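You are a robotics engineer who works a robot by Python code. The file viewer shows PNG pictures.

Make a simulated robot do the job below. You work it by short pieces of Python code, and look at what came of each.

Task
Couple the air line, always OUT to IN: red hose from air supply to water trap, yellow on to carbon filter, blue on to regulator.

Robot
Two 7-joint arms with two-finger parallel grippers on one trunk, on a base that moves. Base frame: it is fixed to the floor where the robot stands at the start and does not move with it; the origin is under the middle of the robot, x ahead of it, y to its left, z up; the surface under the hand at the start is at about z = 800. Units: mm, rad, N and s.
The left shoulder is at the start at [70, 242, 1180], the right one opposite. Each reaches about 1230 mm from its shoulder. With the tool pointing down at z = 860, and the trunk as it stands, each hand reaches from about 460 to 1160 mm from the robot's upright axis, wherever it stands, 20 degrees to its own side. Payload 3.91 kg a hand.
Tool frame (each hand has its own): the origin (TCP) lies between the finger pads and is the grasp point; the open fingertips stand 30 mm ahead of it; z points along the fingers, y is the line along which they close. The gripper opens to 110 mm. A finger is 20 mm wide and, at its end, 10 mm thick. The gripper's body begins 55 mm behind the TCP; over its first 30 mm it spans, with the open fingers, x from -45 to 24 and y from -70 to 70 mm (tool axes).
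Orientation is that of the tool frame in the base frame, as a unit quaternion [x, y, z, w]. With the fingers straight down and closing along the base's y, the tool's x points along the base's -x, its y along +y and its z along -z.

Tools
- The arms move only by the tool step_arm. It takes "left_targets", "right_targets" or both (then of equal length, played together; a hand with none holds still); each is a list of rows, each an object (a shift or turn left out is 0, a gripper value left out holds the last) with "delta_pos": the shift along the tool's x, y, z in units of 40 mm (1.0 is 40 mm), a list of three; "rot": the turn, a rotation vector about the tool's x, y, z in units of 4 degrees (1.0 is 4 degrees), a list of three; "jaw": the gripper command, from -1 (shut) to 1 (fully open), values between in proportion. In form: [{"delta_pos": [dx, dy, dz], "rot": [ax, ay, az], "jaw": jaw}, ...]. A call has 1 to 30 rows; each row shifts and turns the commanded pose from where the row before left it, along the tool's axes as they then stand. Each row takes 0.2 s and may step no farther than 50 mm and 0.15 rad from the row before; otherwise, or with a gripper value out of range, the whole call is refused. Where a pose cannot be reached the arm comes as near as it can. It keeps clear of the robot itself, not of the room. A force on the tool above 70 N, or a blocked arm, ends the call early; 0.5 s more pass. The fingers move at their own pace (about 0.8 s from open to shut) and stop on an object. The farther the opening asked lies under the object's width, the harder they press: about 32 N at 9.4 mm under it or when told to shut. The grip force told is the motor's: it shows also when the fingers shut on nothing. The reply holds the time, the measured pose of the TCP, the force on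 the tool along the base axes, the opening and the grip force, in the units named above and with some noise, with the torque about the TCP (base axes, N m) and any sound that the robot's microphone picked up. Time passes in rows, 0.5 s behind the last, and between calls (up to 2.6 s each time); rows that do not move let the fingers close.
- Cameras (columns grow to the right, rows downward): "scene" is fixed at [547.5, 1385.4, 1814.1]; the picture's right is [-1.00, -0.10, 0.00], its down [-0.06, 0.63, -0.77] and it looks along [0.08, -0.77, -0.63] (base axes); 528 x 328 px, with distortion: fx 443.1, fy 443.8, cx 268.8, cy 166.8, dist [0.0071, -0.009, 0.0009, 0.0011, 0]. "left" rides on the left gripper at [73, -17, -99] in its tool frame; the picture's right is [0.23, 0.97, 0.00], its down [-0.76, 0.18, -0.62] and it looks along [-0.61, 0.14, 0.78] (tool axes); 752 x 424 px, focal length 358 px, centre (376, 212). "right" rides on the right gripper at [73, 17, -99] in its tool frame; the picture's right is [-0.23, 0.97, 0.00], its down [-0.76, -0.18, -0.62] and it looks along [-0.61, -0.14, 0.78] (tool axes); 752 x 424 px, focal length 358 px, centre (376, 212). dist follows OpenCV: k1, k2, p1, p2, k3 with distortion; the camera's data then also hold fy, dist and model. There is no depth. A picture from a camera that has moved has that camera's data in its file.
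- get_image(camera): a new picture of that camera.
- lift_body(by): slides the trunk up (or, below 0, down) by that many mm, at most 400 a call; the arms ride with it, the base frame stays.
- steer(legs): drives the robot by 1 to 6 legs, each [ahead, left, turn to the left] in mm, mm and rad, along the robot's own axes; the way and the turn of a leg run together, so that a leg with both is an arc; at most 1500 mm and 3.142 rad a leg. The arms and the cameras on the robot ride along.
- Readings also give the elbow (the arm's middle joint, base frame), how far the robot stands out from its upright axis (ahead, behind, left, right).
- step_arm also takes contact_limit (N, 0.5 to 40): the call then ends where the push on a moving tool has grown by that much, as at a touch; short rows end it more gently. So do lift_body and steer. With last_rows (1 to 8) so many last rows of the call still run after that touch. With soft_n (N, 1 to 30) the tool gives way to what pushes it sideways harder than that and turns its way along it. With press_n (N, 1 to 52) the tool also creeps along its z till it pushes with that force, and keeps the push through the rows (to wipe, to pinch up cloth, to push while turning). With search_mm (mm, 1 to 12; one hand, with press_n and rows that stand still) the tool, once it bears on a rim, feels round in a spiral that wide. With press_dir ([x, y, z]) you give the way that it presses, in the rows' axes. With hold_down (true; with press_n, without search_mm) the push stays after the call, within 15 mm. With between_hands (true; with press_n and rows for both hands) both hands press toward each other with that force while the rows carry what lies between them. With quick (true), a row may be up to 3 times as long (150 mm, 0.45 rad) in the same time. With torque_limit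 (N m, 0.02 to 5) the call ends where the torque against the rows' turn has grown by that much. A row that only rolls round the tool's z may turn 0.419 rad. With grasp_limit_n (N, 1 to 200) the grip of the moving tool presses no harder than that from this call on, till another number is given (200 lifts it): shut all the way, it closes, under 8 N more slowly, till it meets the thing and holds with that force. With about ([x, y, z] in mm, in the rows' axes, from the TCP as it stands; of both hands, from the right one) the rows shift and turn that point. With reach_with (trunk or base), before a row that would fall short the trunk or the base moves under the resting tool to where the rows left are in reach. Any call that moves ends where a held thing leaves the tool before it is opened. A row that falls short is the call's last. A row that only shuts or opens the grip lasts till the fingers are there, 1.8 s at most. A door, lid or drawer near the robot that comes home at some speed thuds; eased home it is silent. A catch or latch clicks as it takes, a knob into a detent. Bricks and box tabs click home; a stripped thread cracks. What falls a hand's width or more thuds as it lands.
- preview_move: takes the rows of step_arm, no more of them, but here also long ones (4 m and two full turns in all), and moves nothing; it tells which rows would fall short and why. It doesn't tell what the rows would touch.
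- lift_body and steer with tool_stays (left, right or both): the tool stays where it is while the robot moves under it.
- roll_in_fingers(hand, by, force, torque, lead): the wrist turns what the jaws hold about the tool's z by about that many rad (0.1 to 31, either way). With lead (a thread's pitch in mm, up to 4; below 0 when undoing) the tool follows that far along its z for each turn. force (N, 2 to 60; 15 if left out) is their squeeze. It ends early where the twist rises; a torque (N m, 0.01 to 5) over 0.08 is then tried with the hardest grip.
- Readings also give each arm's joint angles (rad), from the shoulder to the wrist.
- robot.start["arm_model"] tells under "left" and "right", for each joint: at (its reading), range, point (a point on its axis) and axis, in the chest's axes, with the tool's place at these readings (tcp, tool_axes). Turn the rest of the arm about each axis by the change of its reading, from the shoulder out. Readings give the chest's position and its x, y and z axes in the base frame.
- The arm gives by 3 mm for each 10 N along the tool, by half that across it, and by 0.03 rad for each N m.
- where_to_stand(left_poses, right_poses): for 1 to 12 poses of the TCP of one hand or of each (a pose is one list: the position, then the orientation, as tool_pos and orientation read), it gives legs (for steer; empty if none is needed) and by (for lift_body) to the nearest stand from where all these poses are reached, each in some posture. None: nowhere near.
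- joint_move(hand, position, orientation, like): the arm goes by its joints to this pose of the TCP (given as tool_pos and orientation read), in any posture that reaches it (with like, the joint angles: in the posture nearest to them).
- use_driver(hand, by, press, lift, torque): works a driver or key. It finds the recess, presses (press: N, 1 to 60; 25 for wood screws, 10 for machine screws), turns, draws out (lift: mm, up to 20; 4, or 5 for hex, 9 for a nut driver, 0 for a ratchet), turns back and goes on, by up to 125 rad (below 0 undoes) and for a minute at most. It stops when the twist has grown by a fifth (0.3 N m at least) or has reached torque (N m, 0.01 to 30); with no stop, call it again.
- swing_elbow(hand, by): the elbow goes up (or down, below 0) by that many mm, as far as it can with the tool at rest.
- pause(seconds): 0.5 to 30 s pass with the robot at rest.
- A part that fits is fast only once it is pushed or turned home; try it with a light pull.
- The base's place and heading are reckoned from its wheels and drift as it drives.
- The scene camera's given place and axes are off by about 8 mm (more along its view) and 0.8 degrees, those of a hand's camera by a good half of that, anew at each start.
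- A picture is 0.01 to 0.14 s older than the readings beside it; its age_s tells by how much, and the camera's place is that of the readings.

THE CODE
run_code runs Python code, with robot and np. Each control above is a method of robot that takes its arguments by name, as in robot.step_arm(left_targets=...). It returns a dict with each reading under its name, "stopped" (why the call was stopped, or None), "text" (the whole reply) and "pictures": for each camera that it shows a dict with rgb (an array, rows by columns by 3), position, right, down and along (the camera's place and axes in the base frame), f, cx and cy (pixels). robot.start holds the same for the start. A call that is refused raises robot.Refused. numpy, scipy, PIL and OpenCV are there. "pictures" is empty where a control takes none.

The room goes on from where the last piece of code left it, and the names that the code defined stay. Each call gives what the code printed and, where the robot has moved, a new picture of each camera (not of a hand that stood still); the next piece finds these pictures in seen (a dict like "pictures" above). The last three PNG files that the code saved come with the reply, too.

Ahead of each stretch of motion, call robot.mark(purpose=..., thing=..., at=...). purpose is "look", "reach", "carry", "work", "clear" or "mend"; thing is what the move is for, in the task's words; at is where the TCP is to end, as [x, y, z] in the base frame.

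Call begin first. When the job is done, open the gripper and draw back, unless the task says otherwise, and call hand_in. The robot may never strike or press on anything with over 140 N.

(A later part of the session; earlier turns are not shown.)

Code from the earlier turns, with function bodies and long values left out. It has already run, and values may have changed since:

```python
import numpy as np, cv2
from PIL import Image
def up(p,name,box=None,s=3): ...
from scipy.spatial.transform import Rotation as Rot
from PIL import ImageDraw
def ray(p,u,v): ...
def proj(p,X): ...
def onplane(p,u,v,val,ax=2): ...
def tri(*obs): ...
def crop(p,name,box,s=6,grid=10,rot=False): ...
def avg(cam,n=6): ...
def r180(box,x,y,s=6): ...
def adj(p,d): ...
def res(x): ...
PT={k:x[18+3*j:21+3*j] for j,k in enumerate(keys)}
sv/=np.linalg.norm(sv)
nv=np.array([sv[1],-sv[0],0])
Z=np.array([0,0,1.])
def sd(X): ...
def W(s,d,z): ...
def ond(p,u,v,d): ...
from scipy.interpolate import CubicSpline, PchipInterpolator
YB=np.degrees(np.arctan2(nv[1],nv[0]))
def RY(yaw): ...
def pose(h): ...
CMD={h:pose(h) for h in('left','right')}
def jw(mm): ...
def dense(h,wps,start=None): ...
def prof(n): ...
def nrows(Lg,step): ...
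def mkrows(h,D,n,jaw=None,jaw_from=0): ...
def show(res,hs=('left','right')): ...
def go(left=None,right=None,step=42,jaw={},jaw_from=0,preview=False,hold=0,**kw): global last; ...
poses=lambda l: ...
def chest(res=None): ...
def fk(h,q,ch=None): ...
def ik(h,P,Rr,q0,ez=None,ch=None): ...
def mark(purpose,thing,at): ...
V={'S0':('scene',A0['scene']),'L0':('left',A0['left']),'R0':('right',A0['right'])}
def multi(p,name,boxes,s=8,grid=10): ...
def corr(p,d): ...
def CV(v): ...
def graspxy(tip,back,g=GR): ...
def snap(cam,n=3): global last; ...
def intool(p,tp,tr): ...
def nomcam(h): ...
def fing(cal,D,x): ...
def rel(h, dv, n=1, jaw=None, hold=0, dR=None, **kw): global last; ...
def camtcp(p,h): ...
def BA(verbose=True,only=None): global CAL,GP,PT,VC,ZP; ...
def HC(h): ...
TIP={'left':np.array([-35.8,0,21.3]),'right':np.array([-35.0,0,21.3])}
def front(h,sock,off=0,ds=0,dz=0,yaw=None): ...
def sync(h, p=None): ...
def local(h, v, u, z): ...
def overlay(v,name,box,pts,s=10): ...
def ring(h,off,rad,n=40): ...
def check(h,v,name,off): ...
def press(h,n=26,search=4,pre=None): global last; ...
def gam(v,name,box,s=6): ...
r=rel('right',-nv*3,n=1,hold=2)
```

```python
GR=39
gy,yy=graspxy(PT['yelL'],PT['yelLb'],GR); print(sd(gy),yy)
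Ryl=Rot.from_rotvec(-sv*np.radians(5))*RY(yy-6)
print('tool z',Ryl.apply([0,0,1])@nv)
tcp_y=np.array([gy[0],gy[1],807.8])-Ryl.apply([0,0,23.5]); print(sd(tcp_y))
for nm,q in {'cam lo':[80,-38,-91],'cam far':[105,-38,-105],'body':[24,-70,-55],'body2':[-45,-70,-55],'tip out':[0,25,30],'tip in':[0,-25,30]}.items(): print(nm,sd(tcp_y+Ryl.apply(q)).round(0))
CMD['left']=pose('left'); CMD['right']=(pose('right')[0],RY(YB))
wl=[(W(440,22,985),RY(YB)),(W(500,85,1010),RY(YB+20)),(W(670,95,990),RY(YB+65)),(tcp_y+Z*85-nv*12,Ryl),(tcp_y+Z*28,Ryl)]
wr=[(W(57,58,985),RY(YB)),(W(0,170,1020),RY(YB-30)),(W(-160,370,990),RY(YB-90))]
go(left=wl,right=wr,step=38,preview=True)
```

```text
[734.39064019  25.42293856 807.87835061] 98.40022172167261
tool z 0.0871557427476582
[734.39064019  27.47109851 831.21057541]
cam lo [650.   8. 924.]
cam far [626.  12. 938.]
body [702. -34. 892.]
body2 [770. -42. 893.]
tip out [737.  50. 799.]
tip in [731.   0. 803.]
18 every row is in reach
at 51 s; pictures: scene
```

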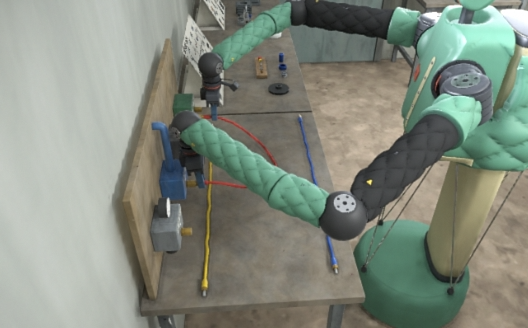

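```python
mark('clear','red hose',wl[0][0])
last=robot.step_arm(left_targets=[{'jaw':jw(32)}],right_targets=[{'jaw':jw(32)}]); show(last)
V['L8']=('left',avg('left',3)); V['R14']=('right',avg('right',3))
gam('L8','a.png',(320,105,440,300)); gam('R14','b.png',(335,160,455,320))
mark('reach','yellow hose',tcp_y)
go(left=wl,right=wr,step=38)
V['L9']=('left',avg('left',3)); V['S13']=('scene',avg('scene',6)); crop(V['S13'][1],'c.png',(150,90,370,310),5)
print(last['left_joint angles'])
```

```text
t 51.7 stopped: None
left pos [847.8 383.3 942. ] sdz [439.1  12.8 942. ] rpy [0.  6.  9.5] F [-0.5, -0.3, 0.2] T [0.0, -0.03, -0.03] open 31.8 grip 0.1 cmd-meas [-0.1  0.2 -0.2]
right pos [875.7   0.9 940.1] sdz [ 57.4  48.3 940.1] rpy [-0.  -0.5  9.3] F [0.7, -0.4, 1.2] T [0.0, -0.02, 0.0] open 32.0 grip 0.2 cmd-meas [ 0.   2.1 -1.9]
  > left joints allow a turn about the tool's z of: [3.665, -2.269]
  > right joints allow a turn about the tool's z of: [5.236, -0.698]
t 55.8 stopped: None
left pos [785.  671.3 857.7] sdz [733.5  27.3 857.7] rpy [-4.8 -0.8 92.5] F [0.1, 0.2, -0.3] T [-0.05, -0.02, -0.02] open 31.8 grip 0.1 cmd-meas [-0.3  0.8  1.5]
right pos [ 593.9 -267.   990.5] sdz [-160.4  370.4  990.5] rpy [  0.3  -0.  -80.8] F [-0.4, 0.7, 0.4] T [0.0, 0.01, -0.01] open 32.0 grip 0.0 cmd-meas [ 0.3  0.5 -0.5]
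  > left joints allow a turn about the tool's z of: [4.712, -1.222]
  > right joints allow a turn about the tool's z of: [3.491, -2.269]
[1.052, 1.218, -1.112, 1.475, 1.363, -1.438, 1.838]
at 56 s; pictures: scene, right, left, a.png, b.png, c.png
```

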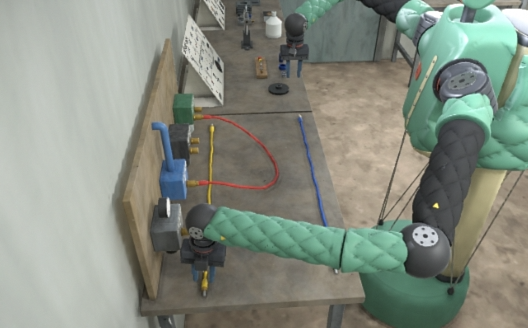

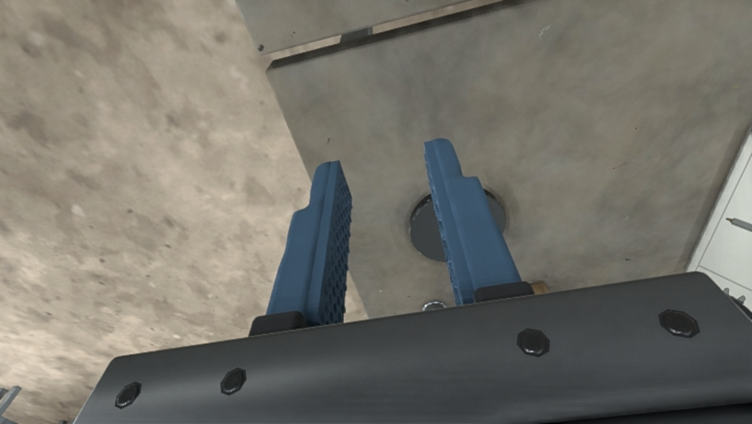

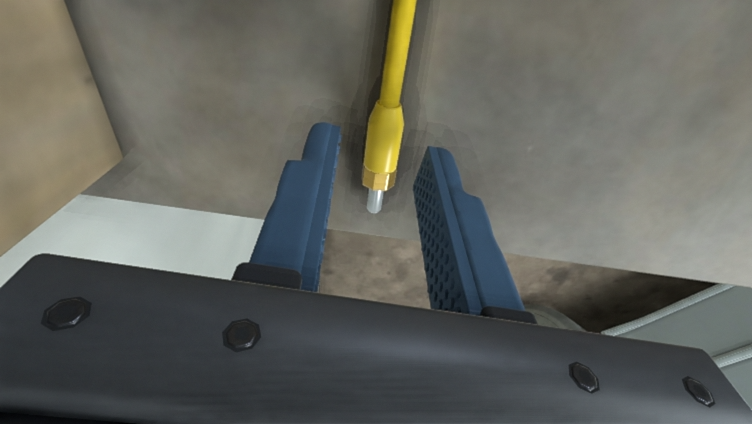

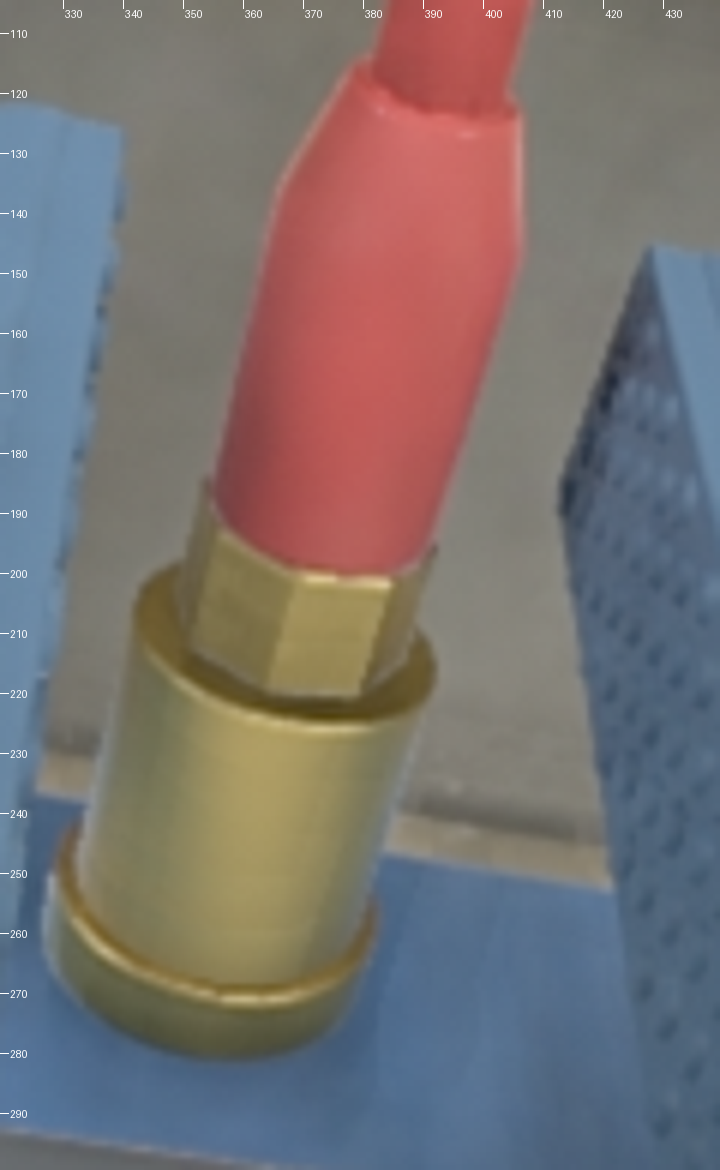

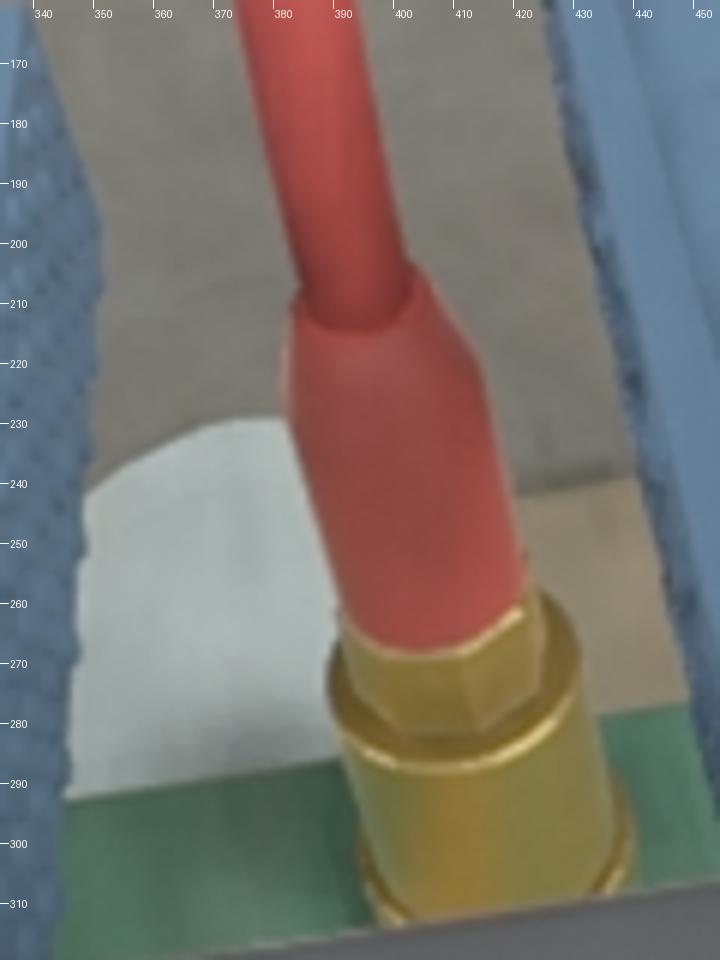

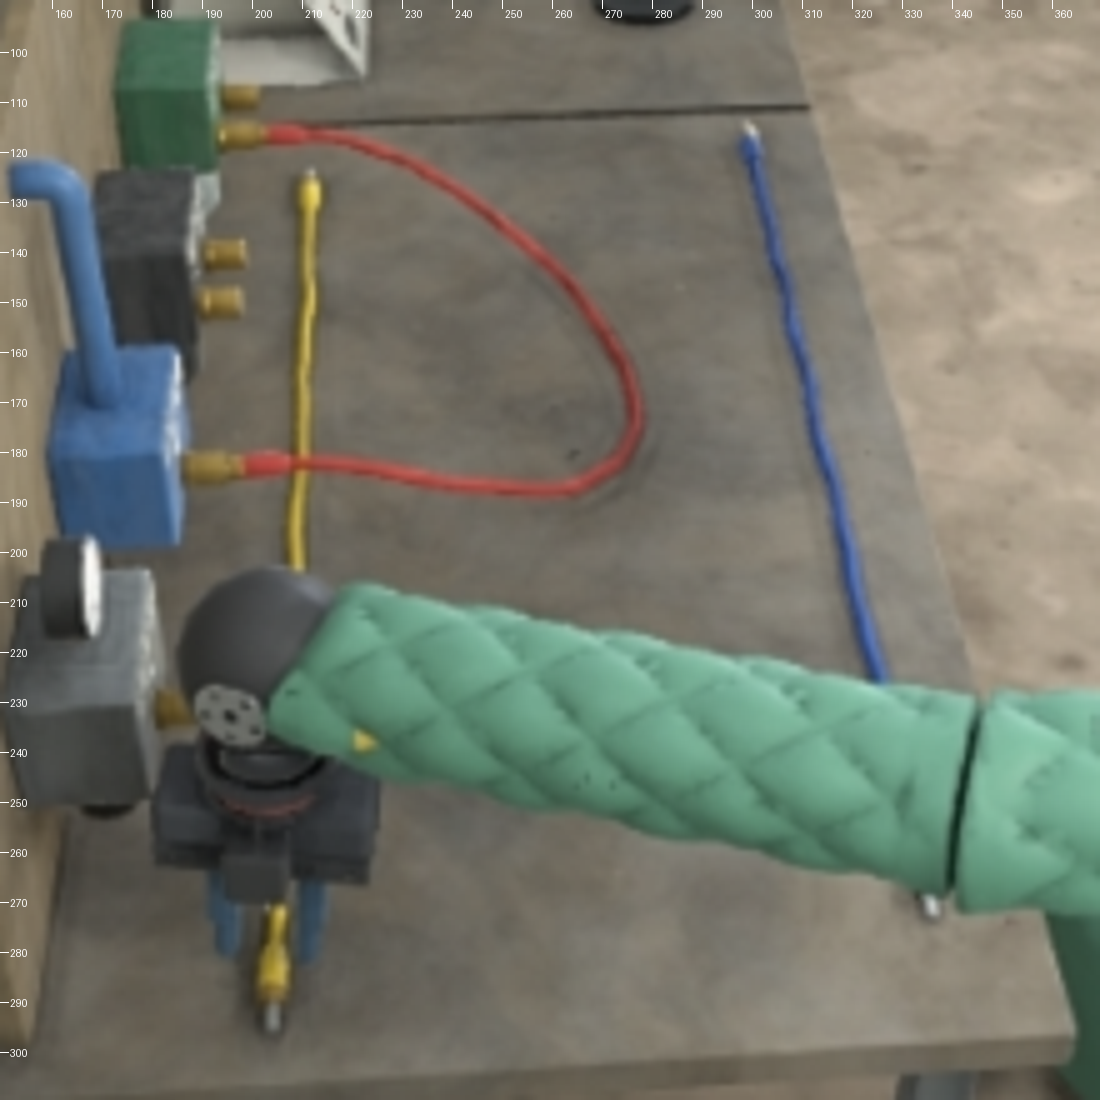

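```python
c=CV('L9'); t=onplane(c,373.5,208,807.8); b=onplane(c,390.5,101,807.8); print(sd(t).round(1),sd(b).round(1),sd(camtcp(V['L9'][1],'left')[0]).round(1))
rel('left',[0,0,-18],n=2)
r=rel('left',[0,0,-10],n=4,contact_limit=3)
last=robot.step_arm(left_targets=[{'jaw':-1},{}]); show(last,['left'])
V['L10']=('left',avg('left',3)); gam('L10','a.png',(320,105,440,280))
print(sd(camtcp(V['L10'][1],'left')[0]).round(1))
```

```text
[772.5  24.8 807.8] [717.4  25.6 807.8] [732.4  26.6 856.1]
t 56.6 stopped: None
left pos [784.1 671.5 841.6] sdz [733.9  28.1 841.6] rpy [-4.6 -0.8 92.5] F [0.4, -0.1, 0.6] T [-0.01, 0.0, 0.0] open 31.8 grip 0.0 cmd-meas [ 0.6  0.6 -0.4]
  > left joints allow a turn about the tool's z of: [4.712, -1.222]
t 58.2 stopped: stopped in row 4 (left hand): the force on the tool changed by as much as was asked; the commanded pose now lies on the row's line, as far along as the tool got
left pos [786.4 673.3 832.2] sdz [735.3  25.6 832.2] rpy [-4.6 -0.8 92.5] F [0.3, 0.9, 0.5] T [0.01, 0.02, -0.01] open 31.9 grip 0.2 cmd-meas [0. 0. 0.]
  > left joints allow a turn about the tool's z of: [4.712, -1.222]
  > stopped in row 4 (left hand): the force on the tool changed by as much as was asked; the commanded pose now lies on the row's line, as far along as the tool got
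t 58.9 stopped: None
left pos [786.6 673.  832.1] sdz [734.9  25.4 832.1] rpy [-4.7 -0.7 92.5] F [-0.4, 0.2, -0.3] T [-0.02, 0.0, 0.03] open 13.7 grip 32.4 cmd-meas [-0.2  0.3  0.1]
  > left joints allow a turn about the tool's z of: [4.712, -1.222]
[734.6  26.5 831.1]
at 59 s; pictures: scene, left, a.png
```

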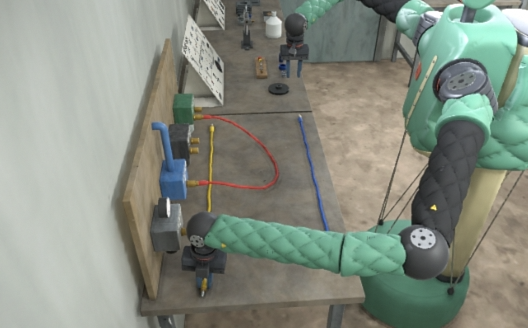

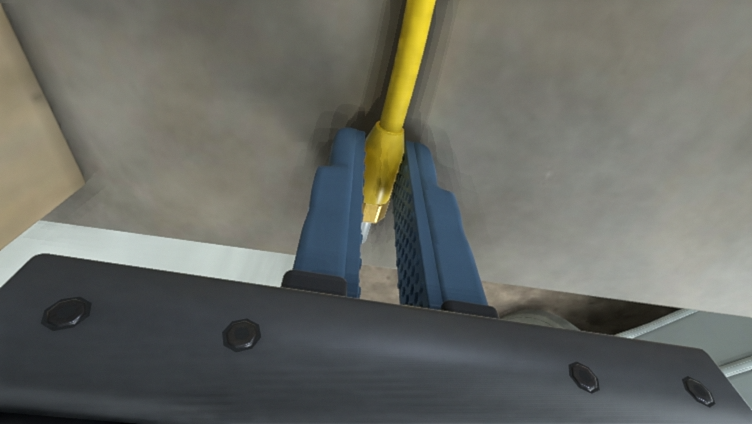

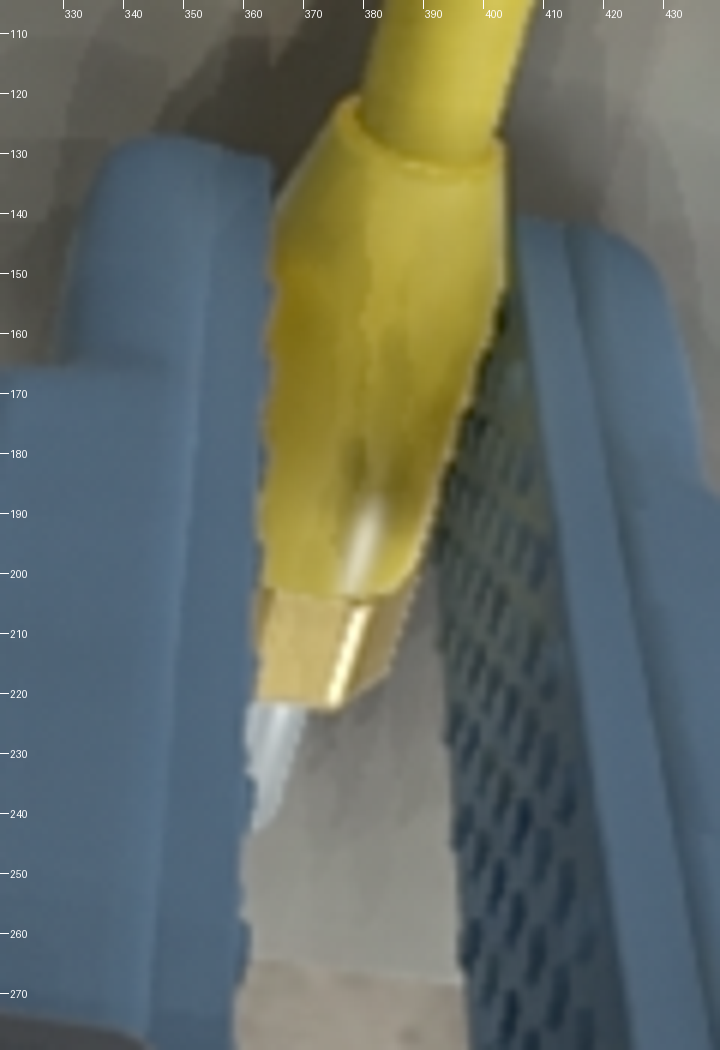

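```python
print(onplane(HC('left'),390,124.5,23.7).round(1),onplane(HC('left'),358.5,237.5,23.7).round(1))
import time
N=34; ds=0.837/(N-1)
def simulate(path,T,mu=.6,ell=.07,red0=None,y0=None):
    # path(t)-> grip point (s,d,h) m, heading of the plug in the (s,d) plane
    w=.07; m=np.full(N,w*ds); m[[0,1,2,-1,-2,-3]]+=.005
    EI=w*9.81*ell**3; kb=np.full(N-2,EI/ds**3); kb[[0,1,-1,-2]]*=4; ks=1200.; dt=5e-4
    th=np.linspace(0,np.pi,N)
    if red0 is None:
        red=np.c_[.25-.19*np.cos(th),-.02+.33*np.sin(th),.117-.1*np.sin(th)]
    else: red=red0.copy()
    yel=np.c_[np.linspace(.7734,.7734-.837,N),np.full(N,.025),np.full(N,.005)] if y0 is None else y0.copy()
    X=np.stack([yel,red]); Vv=np.zeros_like(X); out=[]
    for it in range(int(T/dt)):
        t=it*dt; g,a=path(t); u=np.array([np.cos(a),np.sin(a),0])
        for i in range(3): X[0,i]=g+u*(.038-i*ds); X[1,i]=[.06,-.021+i*ds,.117]; X[1,-1-i]=[.44,-.021+i*ds,.117]
        e=X[:,1:]-X[:,:-1]; l=np.linalg.norm(e,axis=2,keepdims=True); eu=e/l
        f=(ks*(l-ds)+.3*((Vv[:,1:]-Vv[:,:-1])*eu).sum(2,keepdims=True))*eu
        F=np.zeros_like(X); F[:,:-1]+=f; F[:,1:]-=f
        c=kb[None,:,None]*((X[:,:-2]-2*X[:,1:-1]+X[:,2:])+.004*(Vv[:,:-2]-2*Vv[:,1:-1]+Vv[:,2:]))
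        F[:,:-2]-=c; F[:,1:-1]+=2*c; F[:,2:]-=c
        if it%10==0:
            Dm=np.linalg.norm(X[0][:,None]-X[1][None],axis=2); I,J=np.nonzero(Dm<.035)
        if len(I):
            for sg,(A,B,ia,ib) in enumerate([(0,1,I,J)]):
                dv=X[0][I]-X[1][J]; dl=np.linalg.norm(dv,axis=1,keepdims=True); fc=60*np.maximum(.024-dl,0)*dv/dl
                np.add.at(F[0],I,fc); np.add.at(F[1],J,-fc)
        Vv+=dt*(F/m[None,:,None]-[0,0,9.81]-1.5*Vv)
        hit=(X[...,2]+dt*Vv[...,2]<.005)
        dvn=np.where(hit,(.005-X[...,2])/dt-Vv[...,2],0); Vv[...,2]+=dvn
        sp=np.linalg.norm(Vv[...,:2],axis=2)+1e-9; Vv[...,:2]*=np.maximum(0,1-mu*dvn/sp)[...,None]
        Vv[0,:3]=0; Vv[1,:3]=0; Vv[1,-3:]=0
        X+=dt*Vv
        if it%int(.5/dt)==0: out.append(X.copy())
    out.append(X.copy()); return out
def mkpath(wp,v=.2):
    wp=np.array(wp,float); P=wp[:,:3]/1000; t=np.r_[0,np.cumsum(np.linalg.norm(np.diff(P,axis=0),axis=1))/v]+.3
    f=PchipInterpolator(t,np.c_[P,np.radians(wp[:,3])]); tt=np.arange(0,t[-1]+1,5e-4); tab=f(np.clip(tt,t[0],t[-1]))
    return (lambda s:(tab[min(int(s/5e-4),len(tab)-1),:3],tab[min(int(s/5e-4),len(tab)-1),3])),t[-1]+.7
def draw(outs,name):
    im=Image.new('RGB',(560*len(outs),1000),'white'); d=ImageDraw.Draw(im)
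    for k,out in enumerate(outs):
        tf=lambda p:(560*k+60+p[1]*900,120+p[0]*900)
        d.rectangle([tf((-.14,-.1)),tf((.8,.455))],outline='gray'); d.line([tf((-.1,.392)),tf((.72,.392))],fill='blue',width=3)
        for s in (4,60,213,269,440,640): d.line([tf((s/1000,-.035)),tf((s/1000,-.005))],fill='brown',width=10)
        for X in out[:-1]:
            d.line([tf(p) for p in X[0]],fill=(225,225,190)); p=tf(X[0,-1]); d.ellipse([p[0]-2,p[1]-2,p[0]+2,p[1]+2],fill='black')
        d.line([tf(p) for p in out[-1][1]],fill='red',width=4); d.line([tf(p) for p in out[-1][0]],fill='orange',width=4)
    im.save(name)
t0=time.time()
cands=[[(734,25,8,0),(770,110,120,5),(800,300,450,0),(740,390,560,-20),(450,380,470,-60),(150,220,270,-85),(4,45,117,-90)],
[(734,25,8,0),(790,110,120,5),(860,300,420,0),(820,400,600,-20),(500,400,560,-60),(200,250,330,-85),(4,45,117,-90)],
[(734,25,8,0),(760,110,150,5),(760,220,500,0),(700,300,680,-20),(450,300,600,-60),(180,220,330,-85),(4,45,117,-90)]]
outs=[simulate(*mkpath(c)) for c in cands]; print(time.time()-t0)
for o in outs: print((o[-1][0,-1]*1000).round(0),(o[-1][0,-3]*1000).round(0))
draw(outs,'a.png')
```

```text
[16.5 -0.2 23.7] [-37.8   0.1  23.7]
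15.003785371780396
[369. 153.   5.] [409. 184.   5.]
[482. 172.   5.] [512. 213.   5.]
[468. 163.   5.] [499. 204.   5.]
at 59 s; pictures: a.png
```

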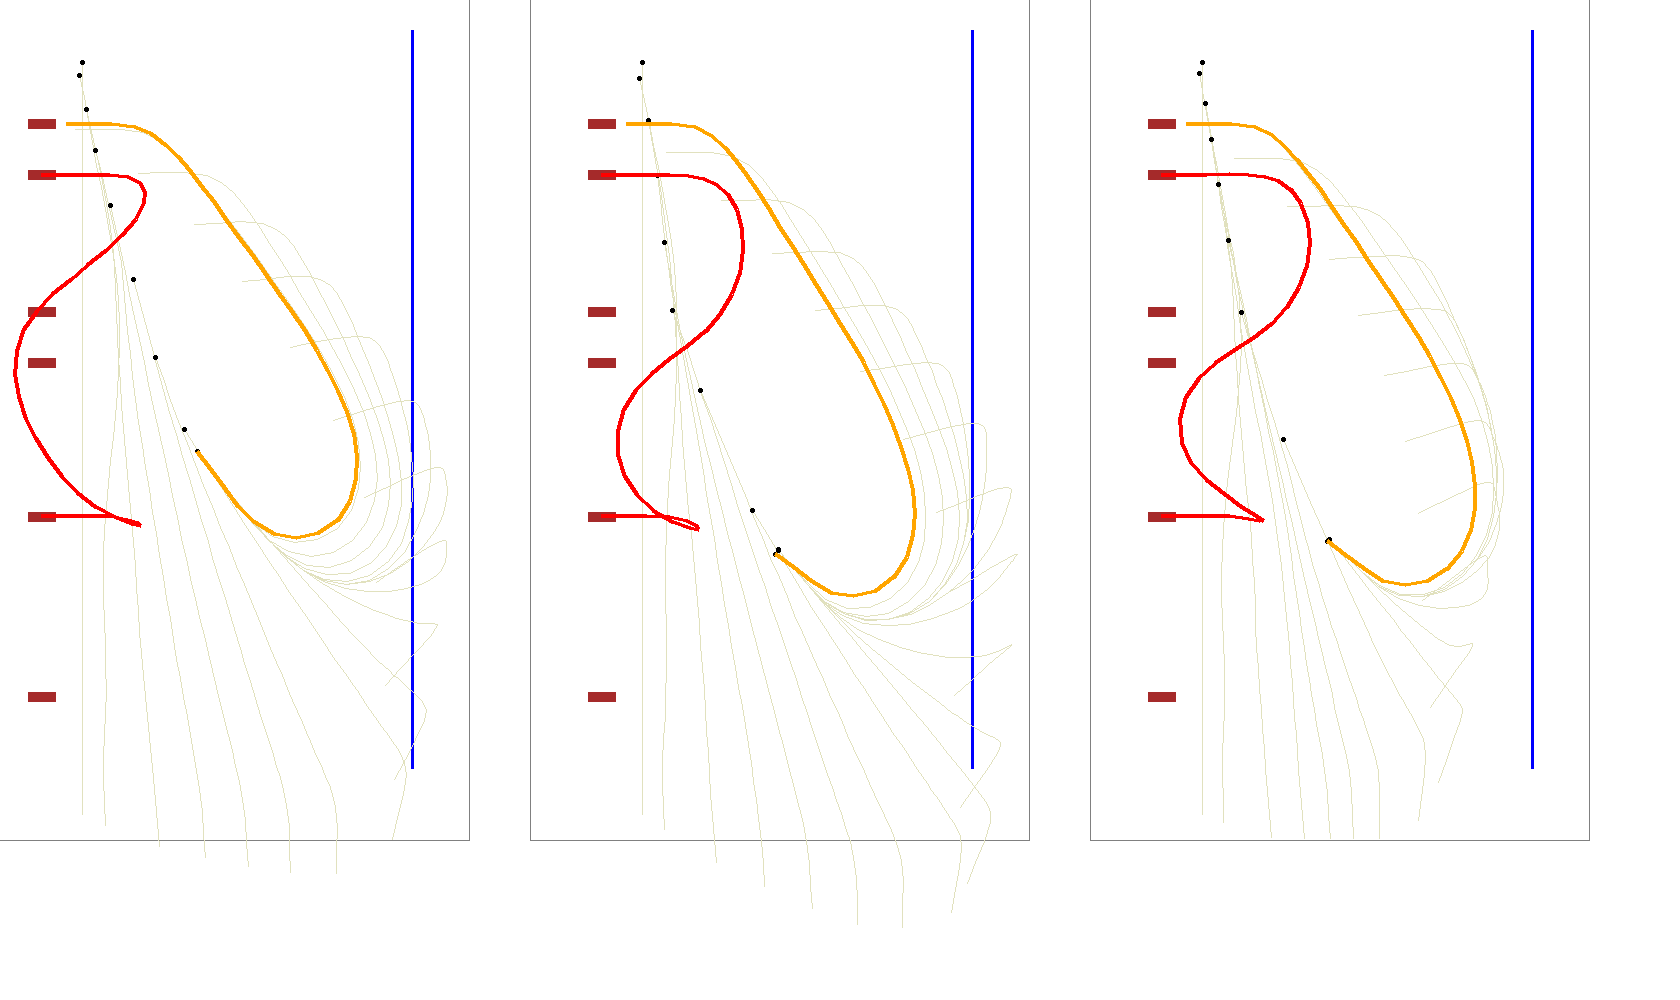

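```python
Sc2=CV('S0')
pts=[(60,-21,117),(60,35,117)]
for (u,v),h in [((225,120),95),((245,131),55),((262,145),25),((275,163),8),((277,174),8),((270,185),20),((255,187.5),45),((235,185),85)]:
    q=sd(onplane(Sc2,u,v,800+h)); pts.append((q[0],q[1],h))
pts+=[(440,35,117),(440,-21,117)]; pts=np.array(pts); print(pts.round(0))
cl=np.r_[0,np.cumsum(np.linalg.norm(np.diff(pts,axis=0),axis=1))]; print(cl[-1])
red0=CubicSpline(cl,pts)(np.linspace(0,cl[-1],N))/1000
cands=[[(734,25,8,0),(800,80,130,0),(900,220,430,0),(880,300,600,-20),(550,340,560,-60),(220,240,340,-85),(4,45,117,-90)],
[(734,25,8,0),(790,70,150,0),(850,170,480,0),(820,260,680,-20),(520,310,600,-60),(200,220,340,-85),(4,45,117,-90)],
[(734,25,8,0),(820,80,120,0),(950,220,350,0),(950,300,520,-20),(600,360,500,-60),(230,250,320,-85),(4,45,117,-90)]]
outs=[simulate(*mkpath(c),red0=red0,ell=.08) for c in cands]
for o in outs: print((o[-1][0,-1]*1000).round(0),(o[-1][0,-3]*1000).round(0))
draw(outs,'a.png')
```

```text
[[ 60. -21. 117.]
 [ 60.  35. 117.]
 [ 57.  85.  95.]
 [ 78. 159.  55.]
 [132. 221.  25.]
 [223. 263.   8.]
 [286. 264.   8.]
 [357. 234.  20.]
 [394. 181.  45.]
 [422. 117.  85.]
 [440.  35. 117.]
 [440. -21. 117.]]
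823.1718693343392
[539. 123.   5.] [540. 173.   5.]
[566. 128.   5.] [549. 176.   5.]
[512.  97.   5.] [523. 146.   5.]
at 59 s; pictures: a.png
```

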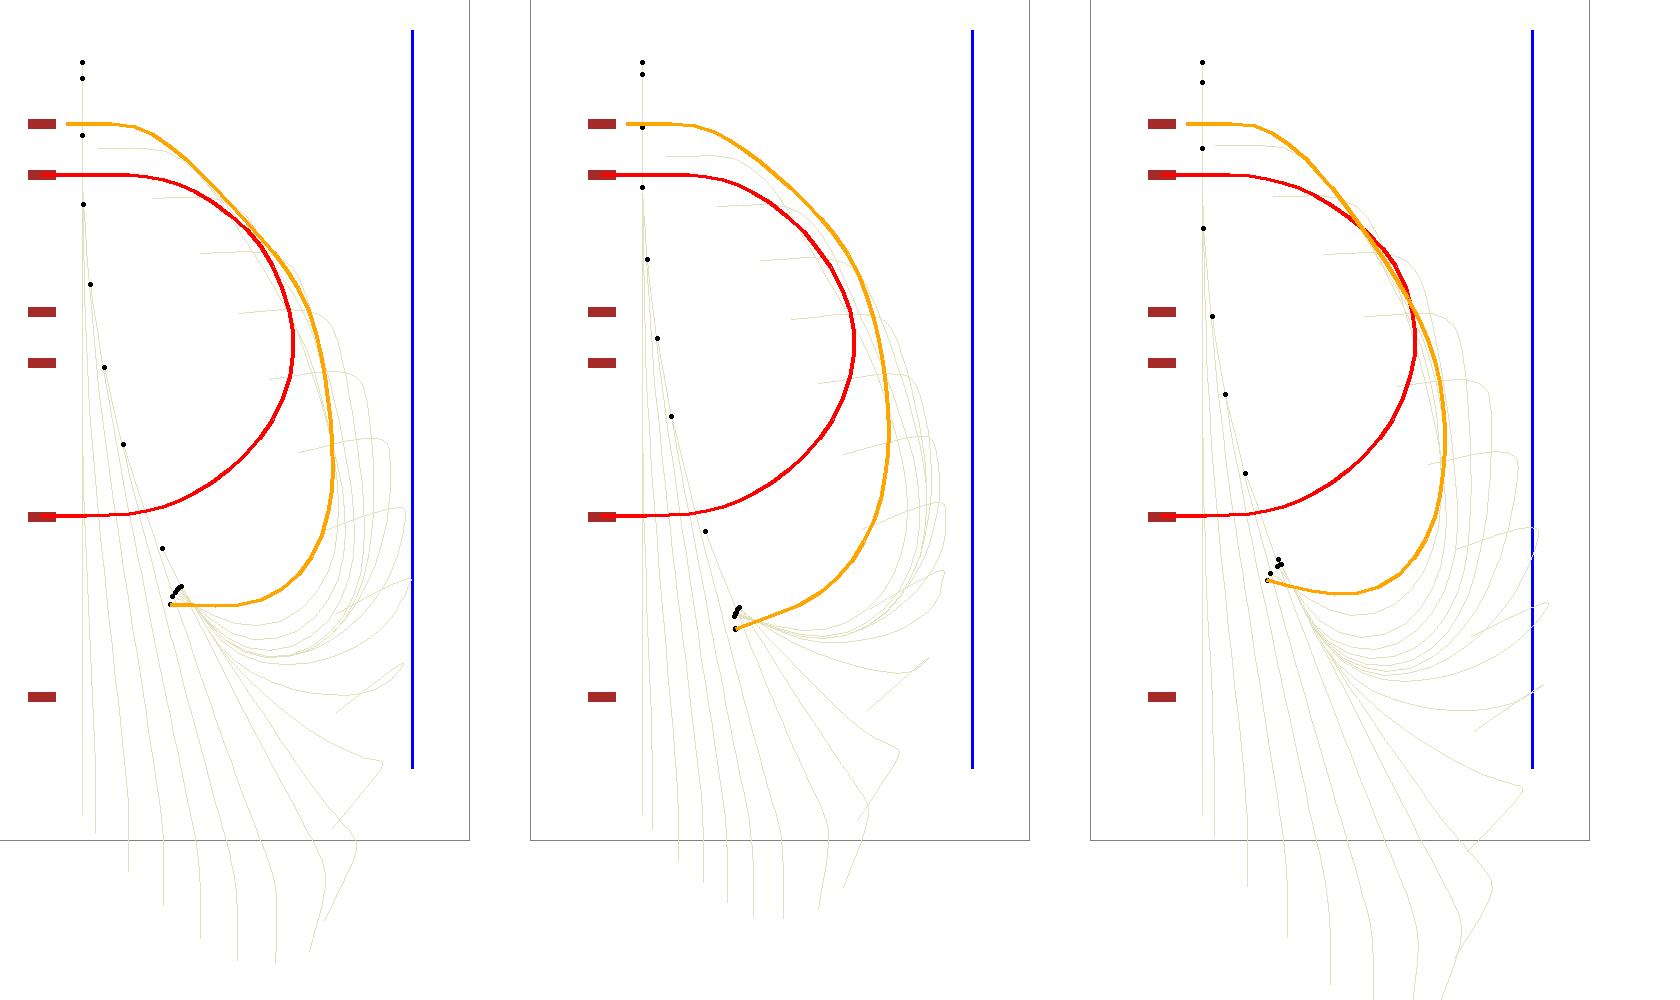

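```python
TIP['left']=np.array([-37.9,0,23.7])
def wp(s,d,h,a): return (W(s,d,800+h+23),RY(YB+90+a))
CMD['left']=(np.array([786.2,672.9,831.6]),CMD['left'][1])
w1=[(W(742,45,880),Ryl),wp(800,90,170,-4),wp(875,185,430,-4),wp(860,270,630,-20)]
w2=[wp(540,320,575,-60),wp(215,225,340,-85),front('left','trapOUT',45,25,60)]
r=go(left=w1,step=45,preview=True)
r=go(left=w1+w2+[front('left','trapOUT',-16)],step=100,preview=True)
```

```text
18 left hand would fall short: row 14, 15, 16, 17, 18 (row 14: joint 1, 3, 6 at its end (1 is at the shoulder); short by 5.0 mm and 0.0 rad; another posture of the arm reaches the last pose; with reach_with the robot looks for a place from which the rows are in reach)
21 left hand would fall short: row 7, 8, 9, 10, 11, 12 (row 7: joint 1, 3, 6 at its end (1 is at the shoulder); short by 36.0 mm and 0.035 rad; another posture of the arm reaches the last pose; with reach_with the robot looks for a place from which the rows are in reach)
at 59 s; pictures: scene
```

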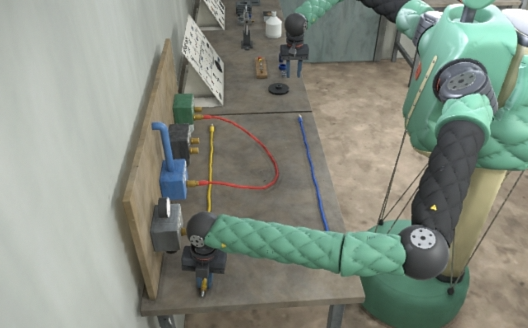

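```python
def wp(s,d,h,a,t=0):
    r=Rot.from_rotvec(-sv*np.radians(t))*RY(YB+90+a)
    return (W(s,d,800+h)-r.apply([0,0,23.7]),r)
w1=[(W(742,45,880),Ryl),wp(800,90,170,-10,10),wp(875,175,420,-35,35),wp(860,250,610,-55,55)]
w2=[wp(540,290,560,-75,45),wp(215,215,335,-88,15),front('left','trapOUT',45,25,60)]
r=go(left=w1,step=45,preview=True)
r=go(left=w1+w2+[front('left','trapOUT',-16)],step=90,preview=True)
q=np.array(last['left_joint angles'])
c,P,Rr=dense('left',w1+w2)
for i in range(0,400,20):
    q,e,el=ik('left',P[i],Rr[i],q); print(sd(P[i]).round(0),q.round(2),round(e,1),el.round(0))
```

```text
17 every row is in reach
22 every row is in reach
[735.  26. 832.] [ 1.02  1.19 -1.12  1.43  1.36 -1.4   1.81] 0.0 [ 276.  732. 1072.]
[751.  57. 907.] [ 1.06  1.29 -1.08  1.54  1.39 -1.46  1.82] 0.0 [ 238.  752. 1105.]
[792.  87. 975.] [ 1.09  1.4  -1.05  1.6   1.44 -1.48  1.76] 0.0 [ 190.  769. 1138.]
[ 822.  116. 1048.] [ 1.13  1.51 -1.01  1.68  1.45 -1.44  1.63] 0.0 [ 139.  779. 1169.]
[ 850.  144. 1123.] [ 1.17  1.61 -0.96  1.74  1.47 -1.39  1.48] 0.0 [  89.  783. 1194.]
[ 870.  173. 1200.] [ 1.23  1.69 -0.92  1.78  1.52 -1.35  1.31] 0.0 [  46.  782. 1212.]
[ 877.  206. 1282.] [ 1.3   1.75 -0.85  1.81  1.54 -1.34  1.16] 0.0 [  12.  779. 1221.]
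[ 873.  249. 1379.] [ 1.37  1.77 -0.74  1.84  1.55 -1.38  1.02] 0.0 [  -3.  777. 1222.]
[ 858.  270. 1424.] [ 1.42  1.79 -0.71  1.88  1.55 -1.31  0.91] 0.0 [ -17.  775. 1221.]
[ 805.  277. 1419.] [ 1.41  1.75 -0.67  1.96  1.53 -1.4   0.92] 0.0 [   3.  778. 1219.]
[ 712.  289. 1407.] [ 1.42  1.65 -0.63  2.1   1.49 -1.54  1.02] 0.0 [  56.  783. 1212.]
[ 610.  300. 1391.] [ 1.48  1.47 -0.63  2.22  1.44 -1.72  1.14] 0.0 [ 150.  778. 1202.]
[ 526.  307. 1373.] [ 1.54  1.29 -0.68  2.28  1.42 -1.87  1.24] 0.0 [ 241.  755. 1203.]
[ 454.  303. 1340.] [ 1.56  1.14 -0.76  2.3   1.45 -1.96  1.36] 0.0 [ 319.  723. 1203.]
[ 383.  288. 1294.] [ 1.53  1.   -0.84  2.28  1.45 -2.    1.44] 0.0 [ 386.  682. 1193.]
[ 315.  265. 1240.] [ 1.49  0.87 -0.93  2.23  1.42 -2.    1.48] 0.0 [ 442.  636. 1172.]
[ 251.  238. 1187.] [ 1.44  0.75 -1.02  2.14  1.4  -1.98  1.48] 0.0 [ 486.  587. 1147.]
[ 191.  209. 1139.] [ 1.41  0.64 -1.08  2.02  1.37 -1.96  1.46] 0.0 [ 520.  538. 1123.]
[ 133.  171. 1092.] [ 1.38  0.53 -1.13  1.87  1.34 -1.92  1.41] 0.0 [ 547.  488. 1102.]
[  78.  126. 1046.] [ 1.35  0.42 -1.17  1.68  1.32 -1.87  1.34] 0.0 [ 568.  434. 1085.]
at 59 s; pictures: scene
```

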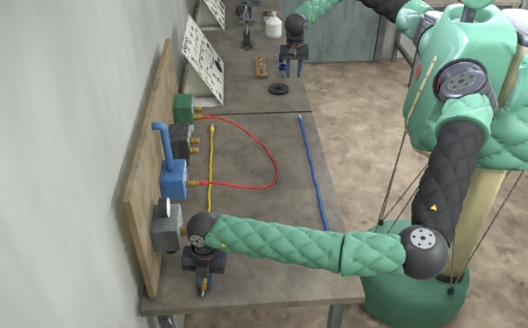

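```python
c=CV('L1')
for u in [(440,290),(500,305),(630,240),(650,295),(750,255),(750,200)]: print(u,onplane(c,*u,0).round(0),onplane(c,*u,500).round(0))
crop(V['L1'][1],'a.png',(380,170,752,350),4,grid=50)
crop(V['L9'][1],'b.png',(380,200,752,380),4,grid=50)
```

```text
(440, 290) [ -75. 1628.    0.] [ 299. 1107.  500.]
(500, 305) [-389. 1619.    0.] [ 140. 1102.  500.]
(630, 240) [-620. 1074.    0.] [ 22. 825. 500.]
(650, 295) [-981. 1298.    0.] [-162.  939.  500.]
(750, 255) [-1148.   949.     0.] [-247.  762.  500.]
(750, 200) [-864.  760.    0.] [-103.  665.  500.]
at 59 s; pictures: a.png, b.png
```

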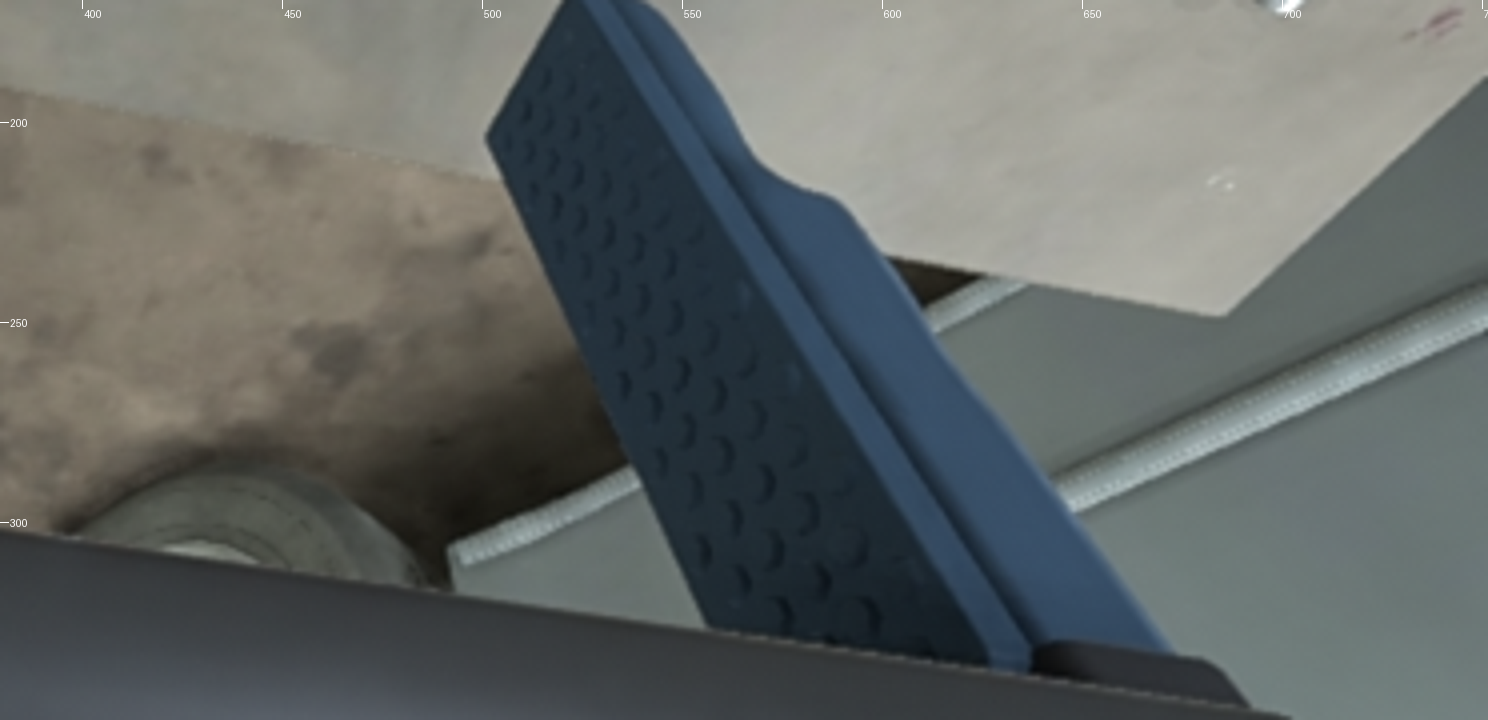

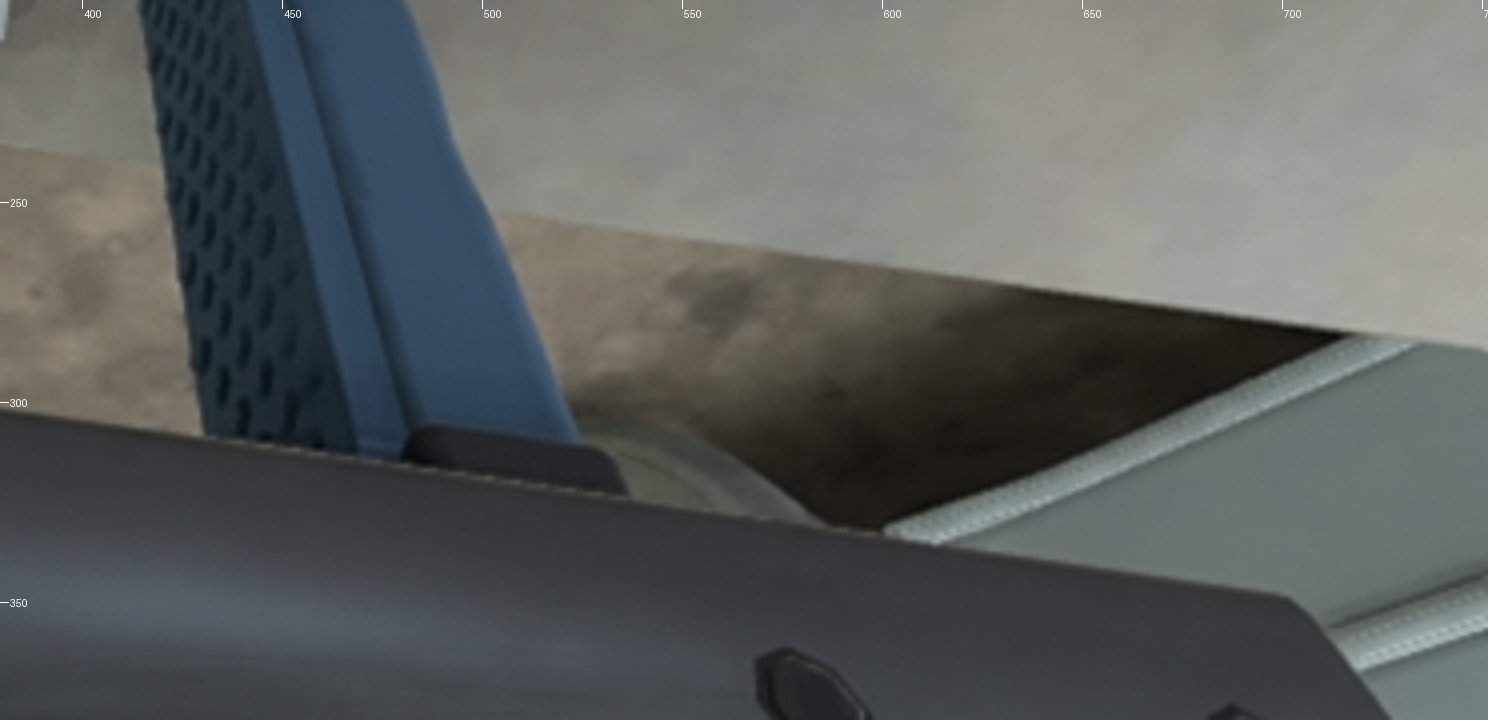

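```python
mark('carry','yellow hose',front('left','trapOUT',7)[0])
go(left=w1,step=40)
print(last['left_joint angles'],last['left_elbow'])
V['S14']=('scene',avg('scene',4)); crop(V['S14'][1],'c.png',(150,90,400,328),5)
```

```text
t 63.7 stopped: None
left pos [ 523.9  754.1 1426. ] sdz [ 858.2  271.2 1426. ] rpy [-39.  -42.1  60.2] F [0.0, 0.2, 0.5] T [0.01, -0.03, 0.01] open 13.7 grip 32.4 cmd-meas [ 1.4  2.  -2.4]
  > left joints allow a turn about the tool's z of: [3.84, -2.094]
[1.414, 1.798, -0.696, 1.895, 1.553, -1.321, 0.925] [-24.1, 773.8, 1225.6]
at 64 s; pictures: scene, left, c.png
```

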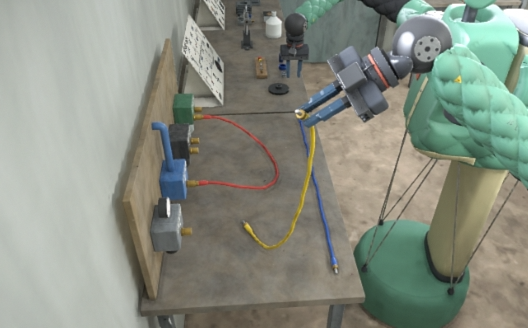

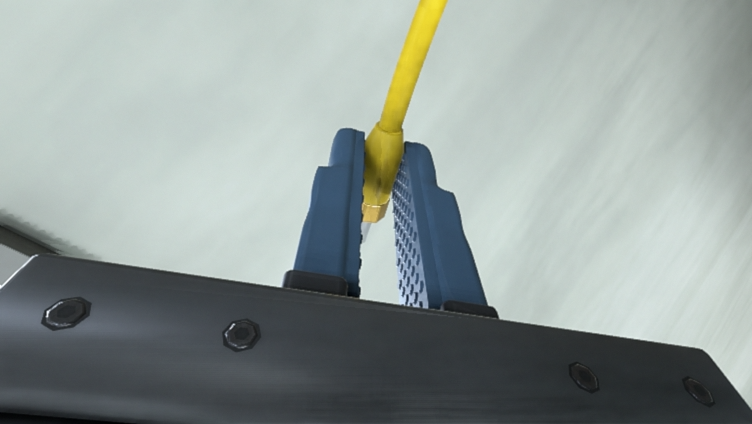

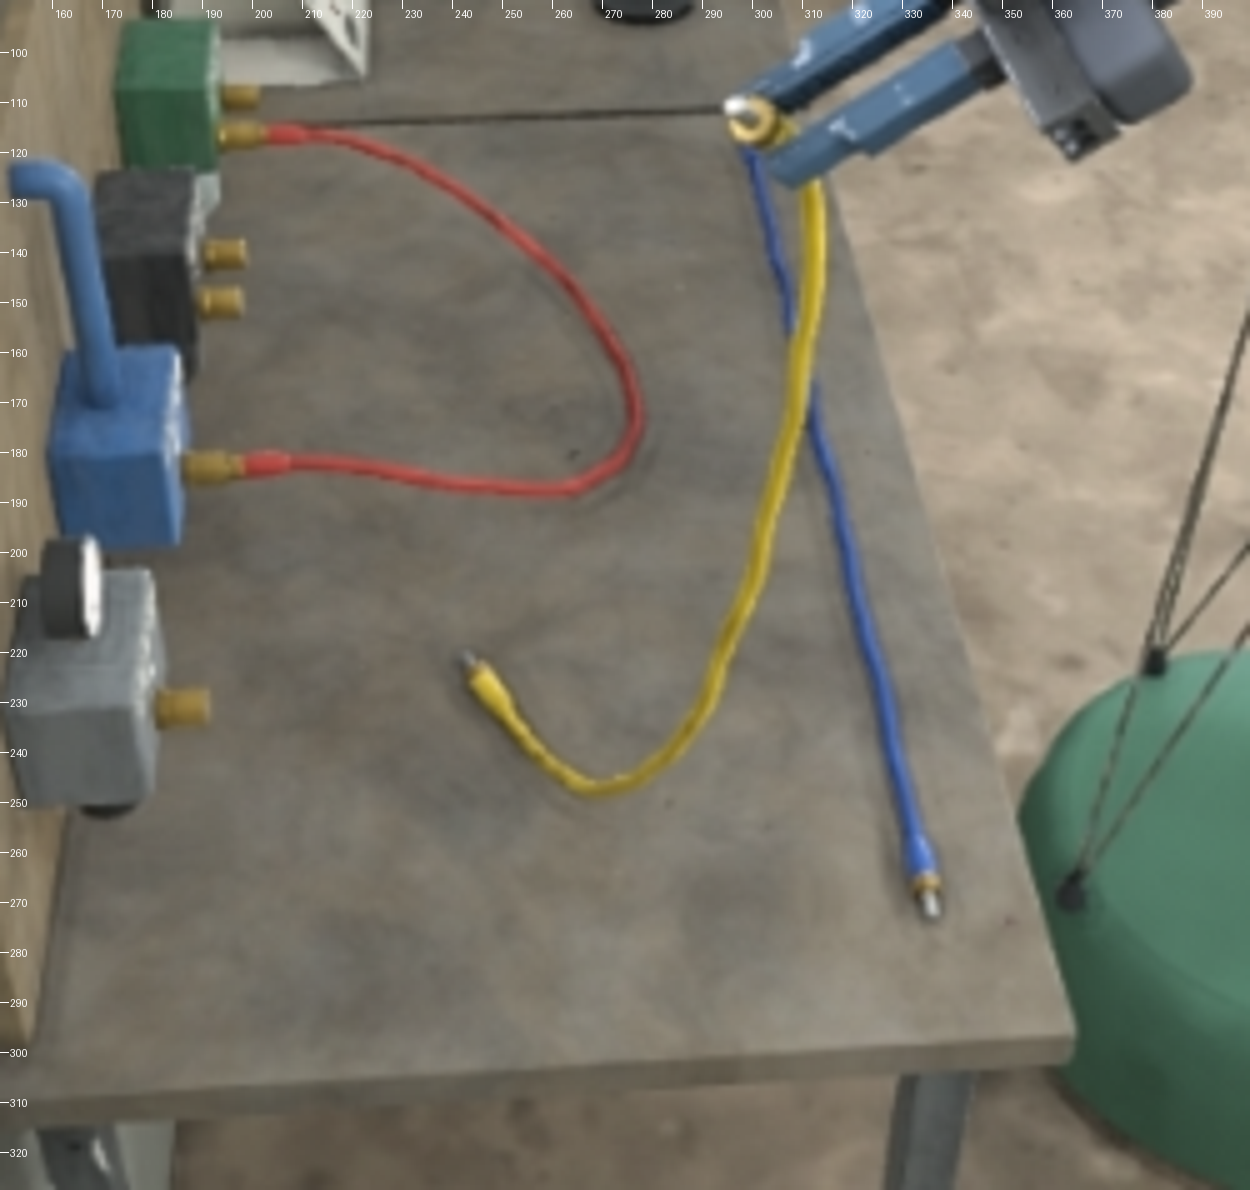

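```python
w2=[wp(540,290,550,-75,45),wp(230,215,335,-88,15),front('left','trapOUT',70,10,90),front('left','trapOUT',28,-11,33)]
go(left=w2,step=40)
V['L11']=('left',avg('left',3)); gam('L11','a.png',(330,105,450,300))
V['S15']=('scene',avg('scene',4)); crop(V['S15'][1],'c.png',(150,90,400,328),5)
print(proj(CV('L11'),PT['trapOUT']),sd(camtcp(V['L11'][1],'left')[0]).round(1),sd(CMD['left'][0]).round(1))
```

```text
t 70.6 stopped: None
left pos [872.2 -63.6 973.4] sdz [ -5.7  62.4 973.4] rpy [0.2 0.1 9.5] F [-0.2, 0.0, -0.3] T [-0.01, -0.01, 0.02] open 13.7 grip 31.8 cmd-meas [ 1.6 -0.8  0.9]
  > left joints allow a turn about the tool's z of: [4.189, -1.745]
[366.05100674 238.43834124] [ -5.1  61.  972.2] [ -6.7  60.9 974.3]
at 71 s; pictures: scene, left, a.png, c.png
```

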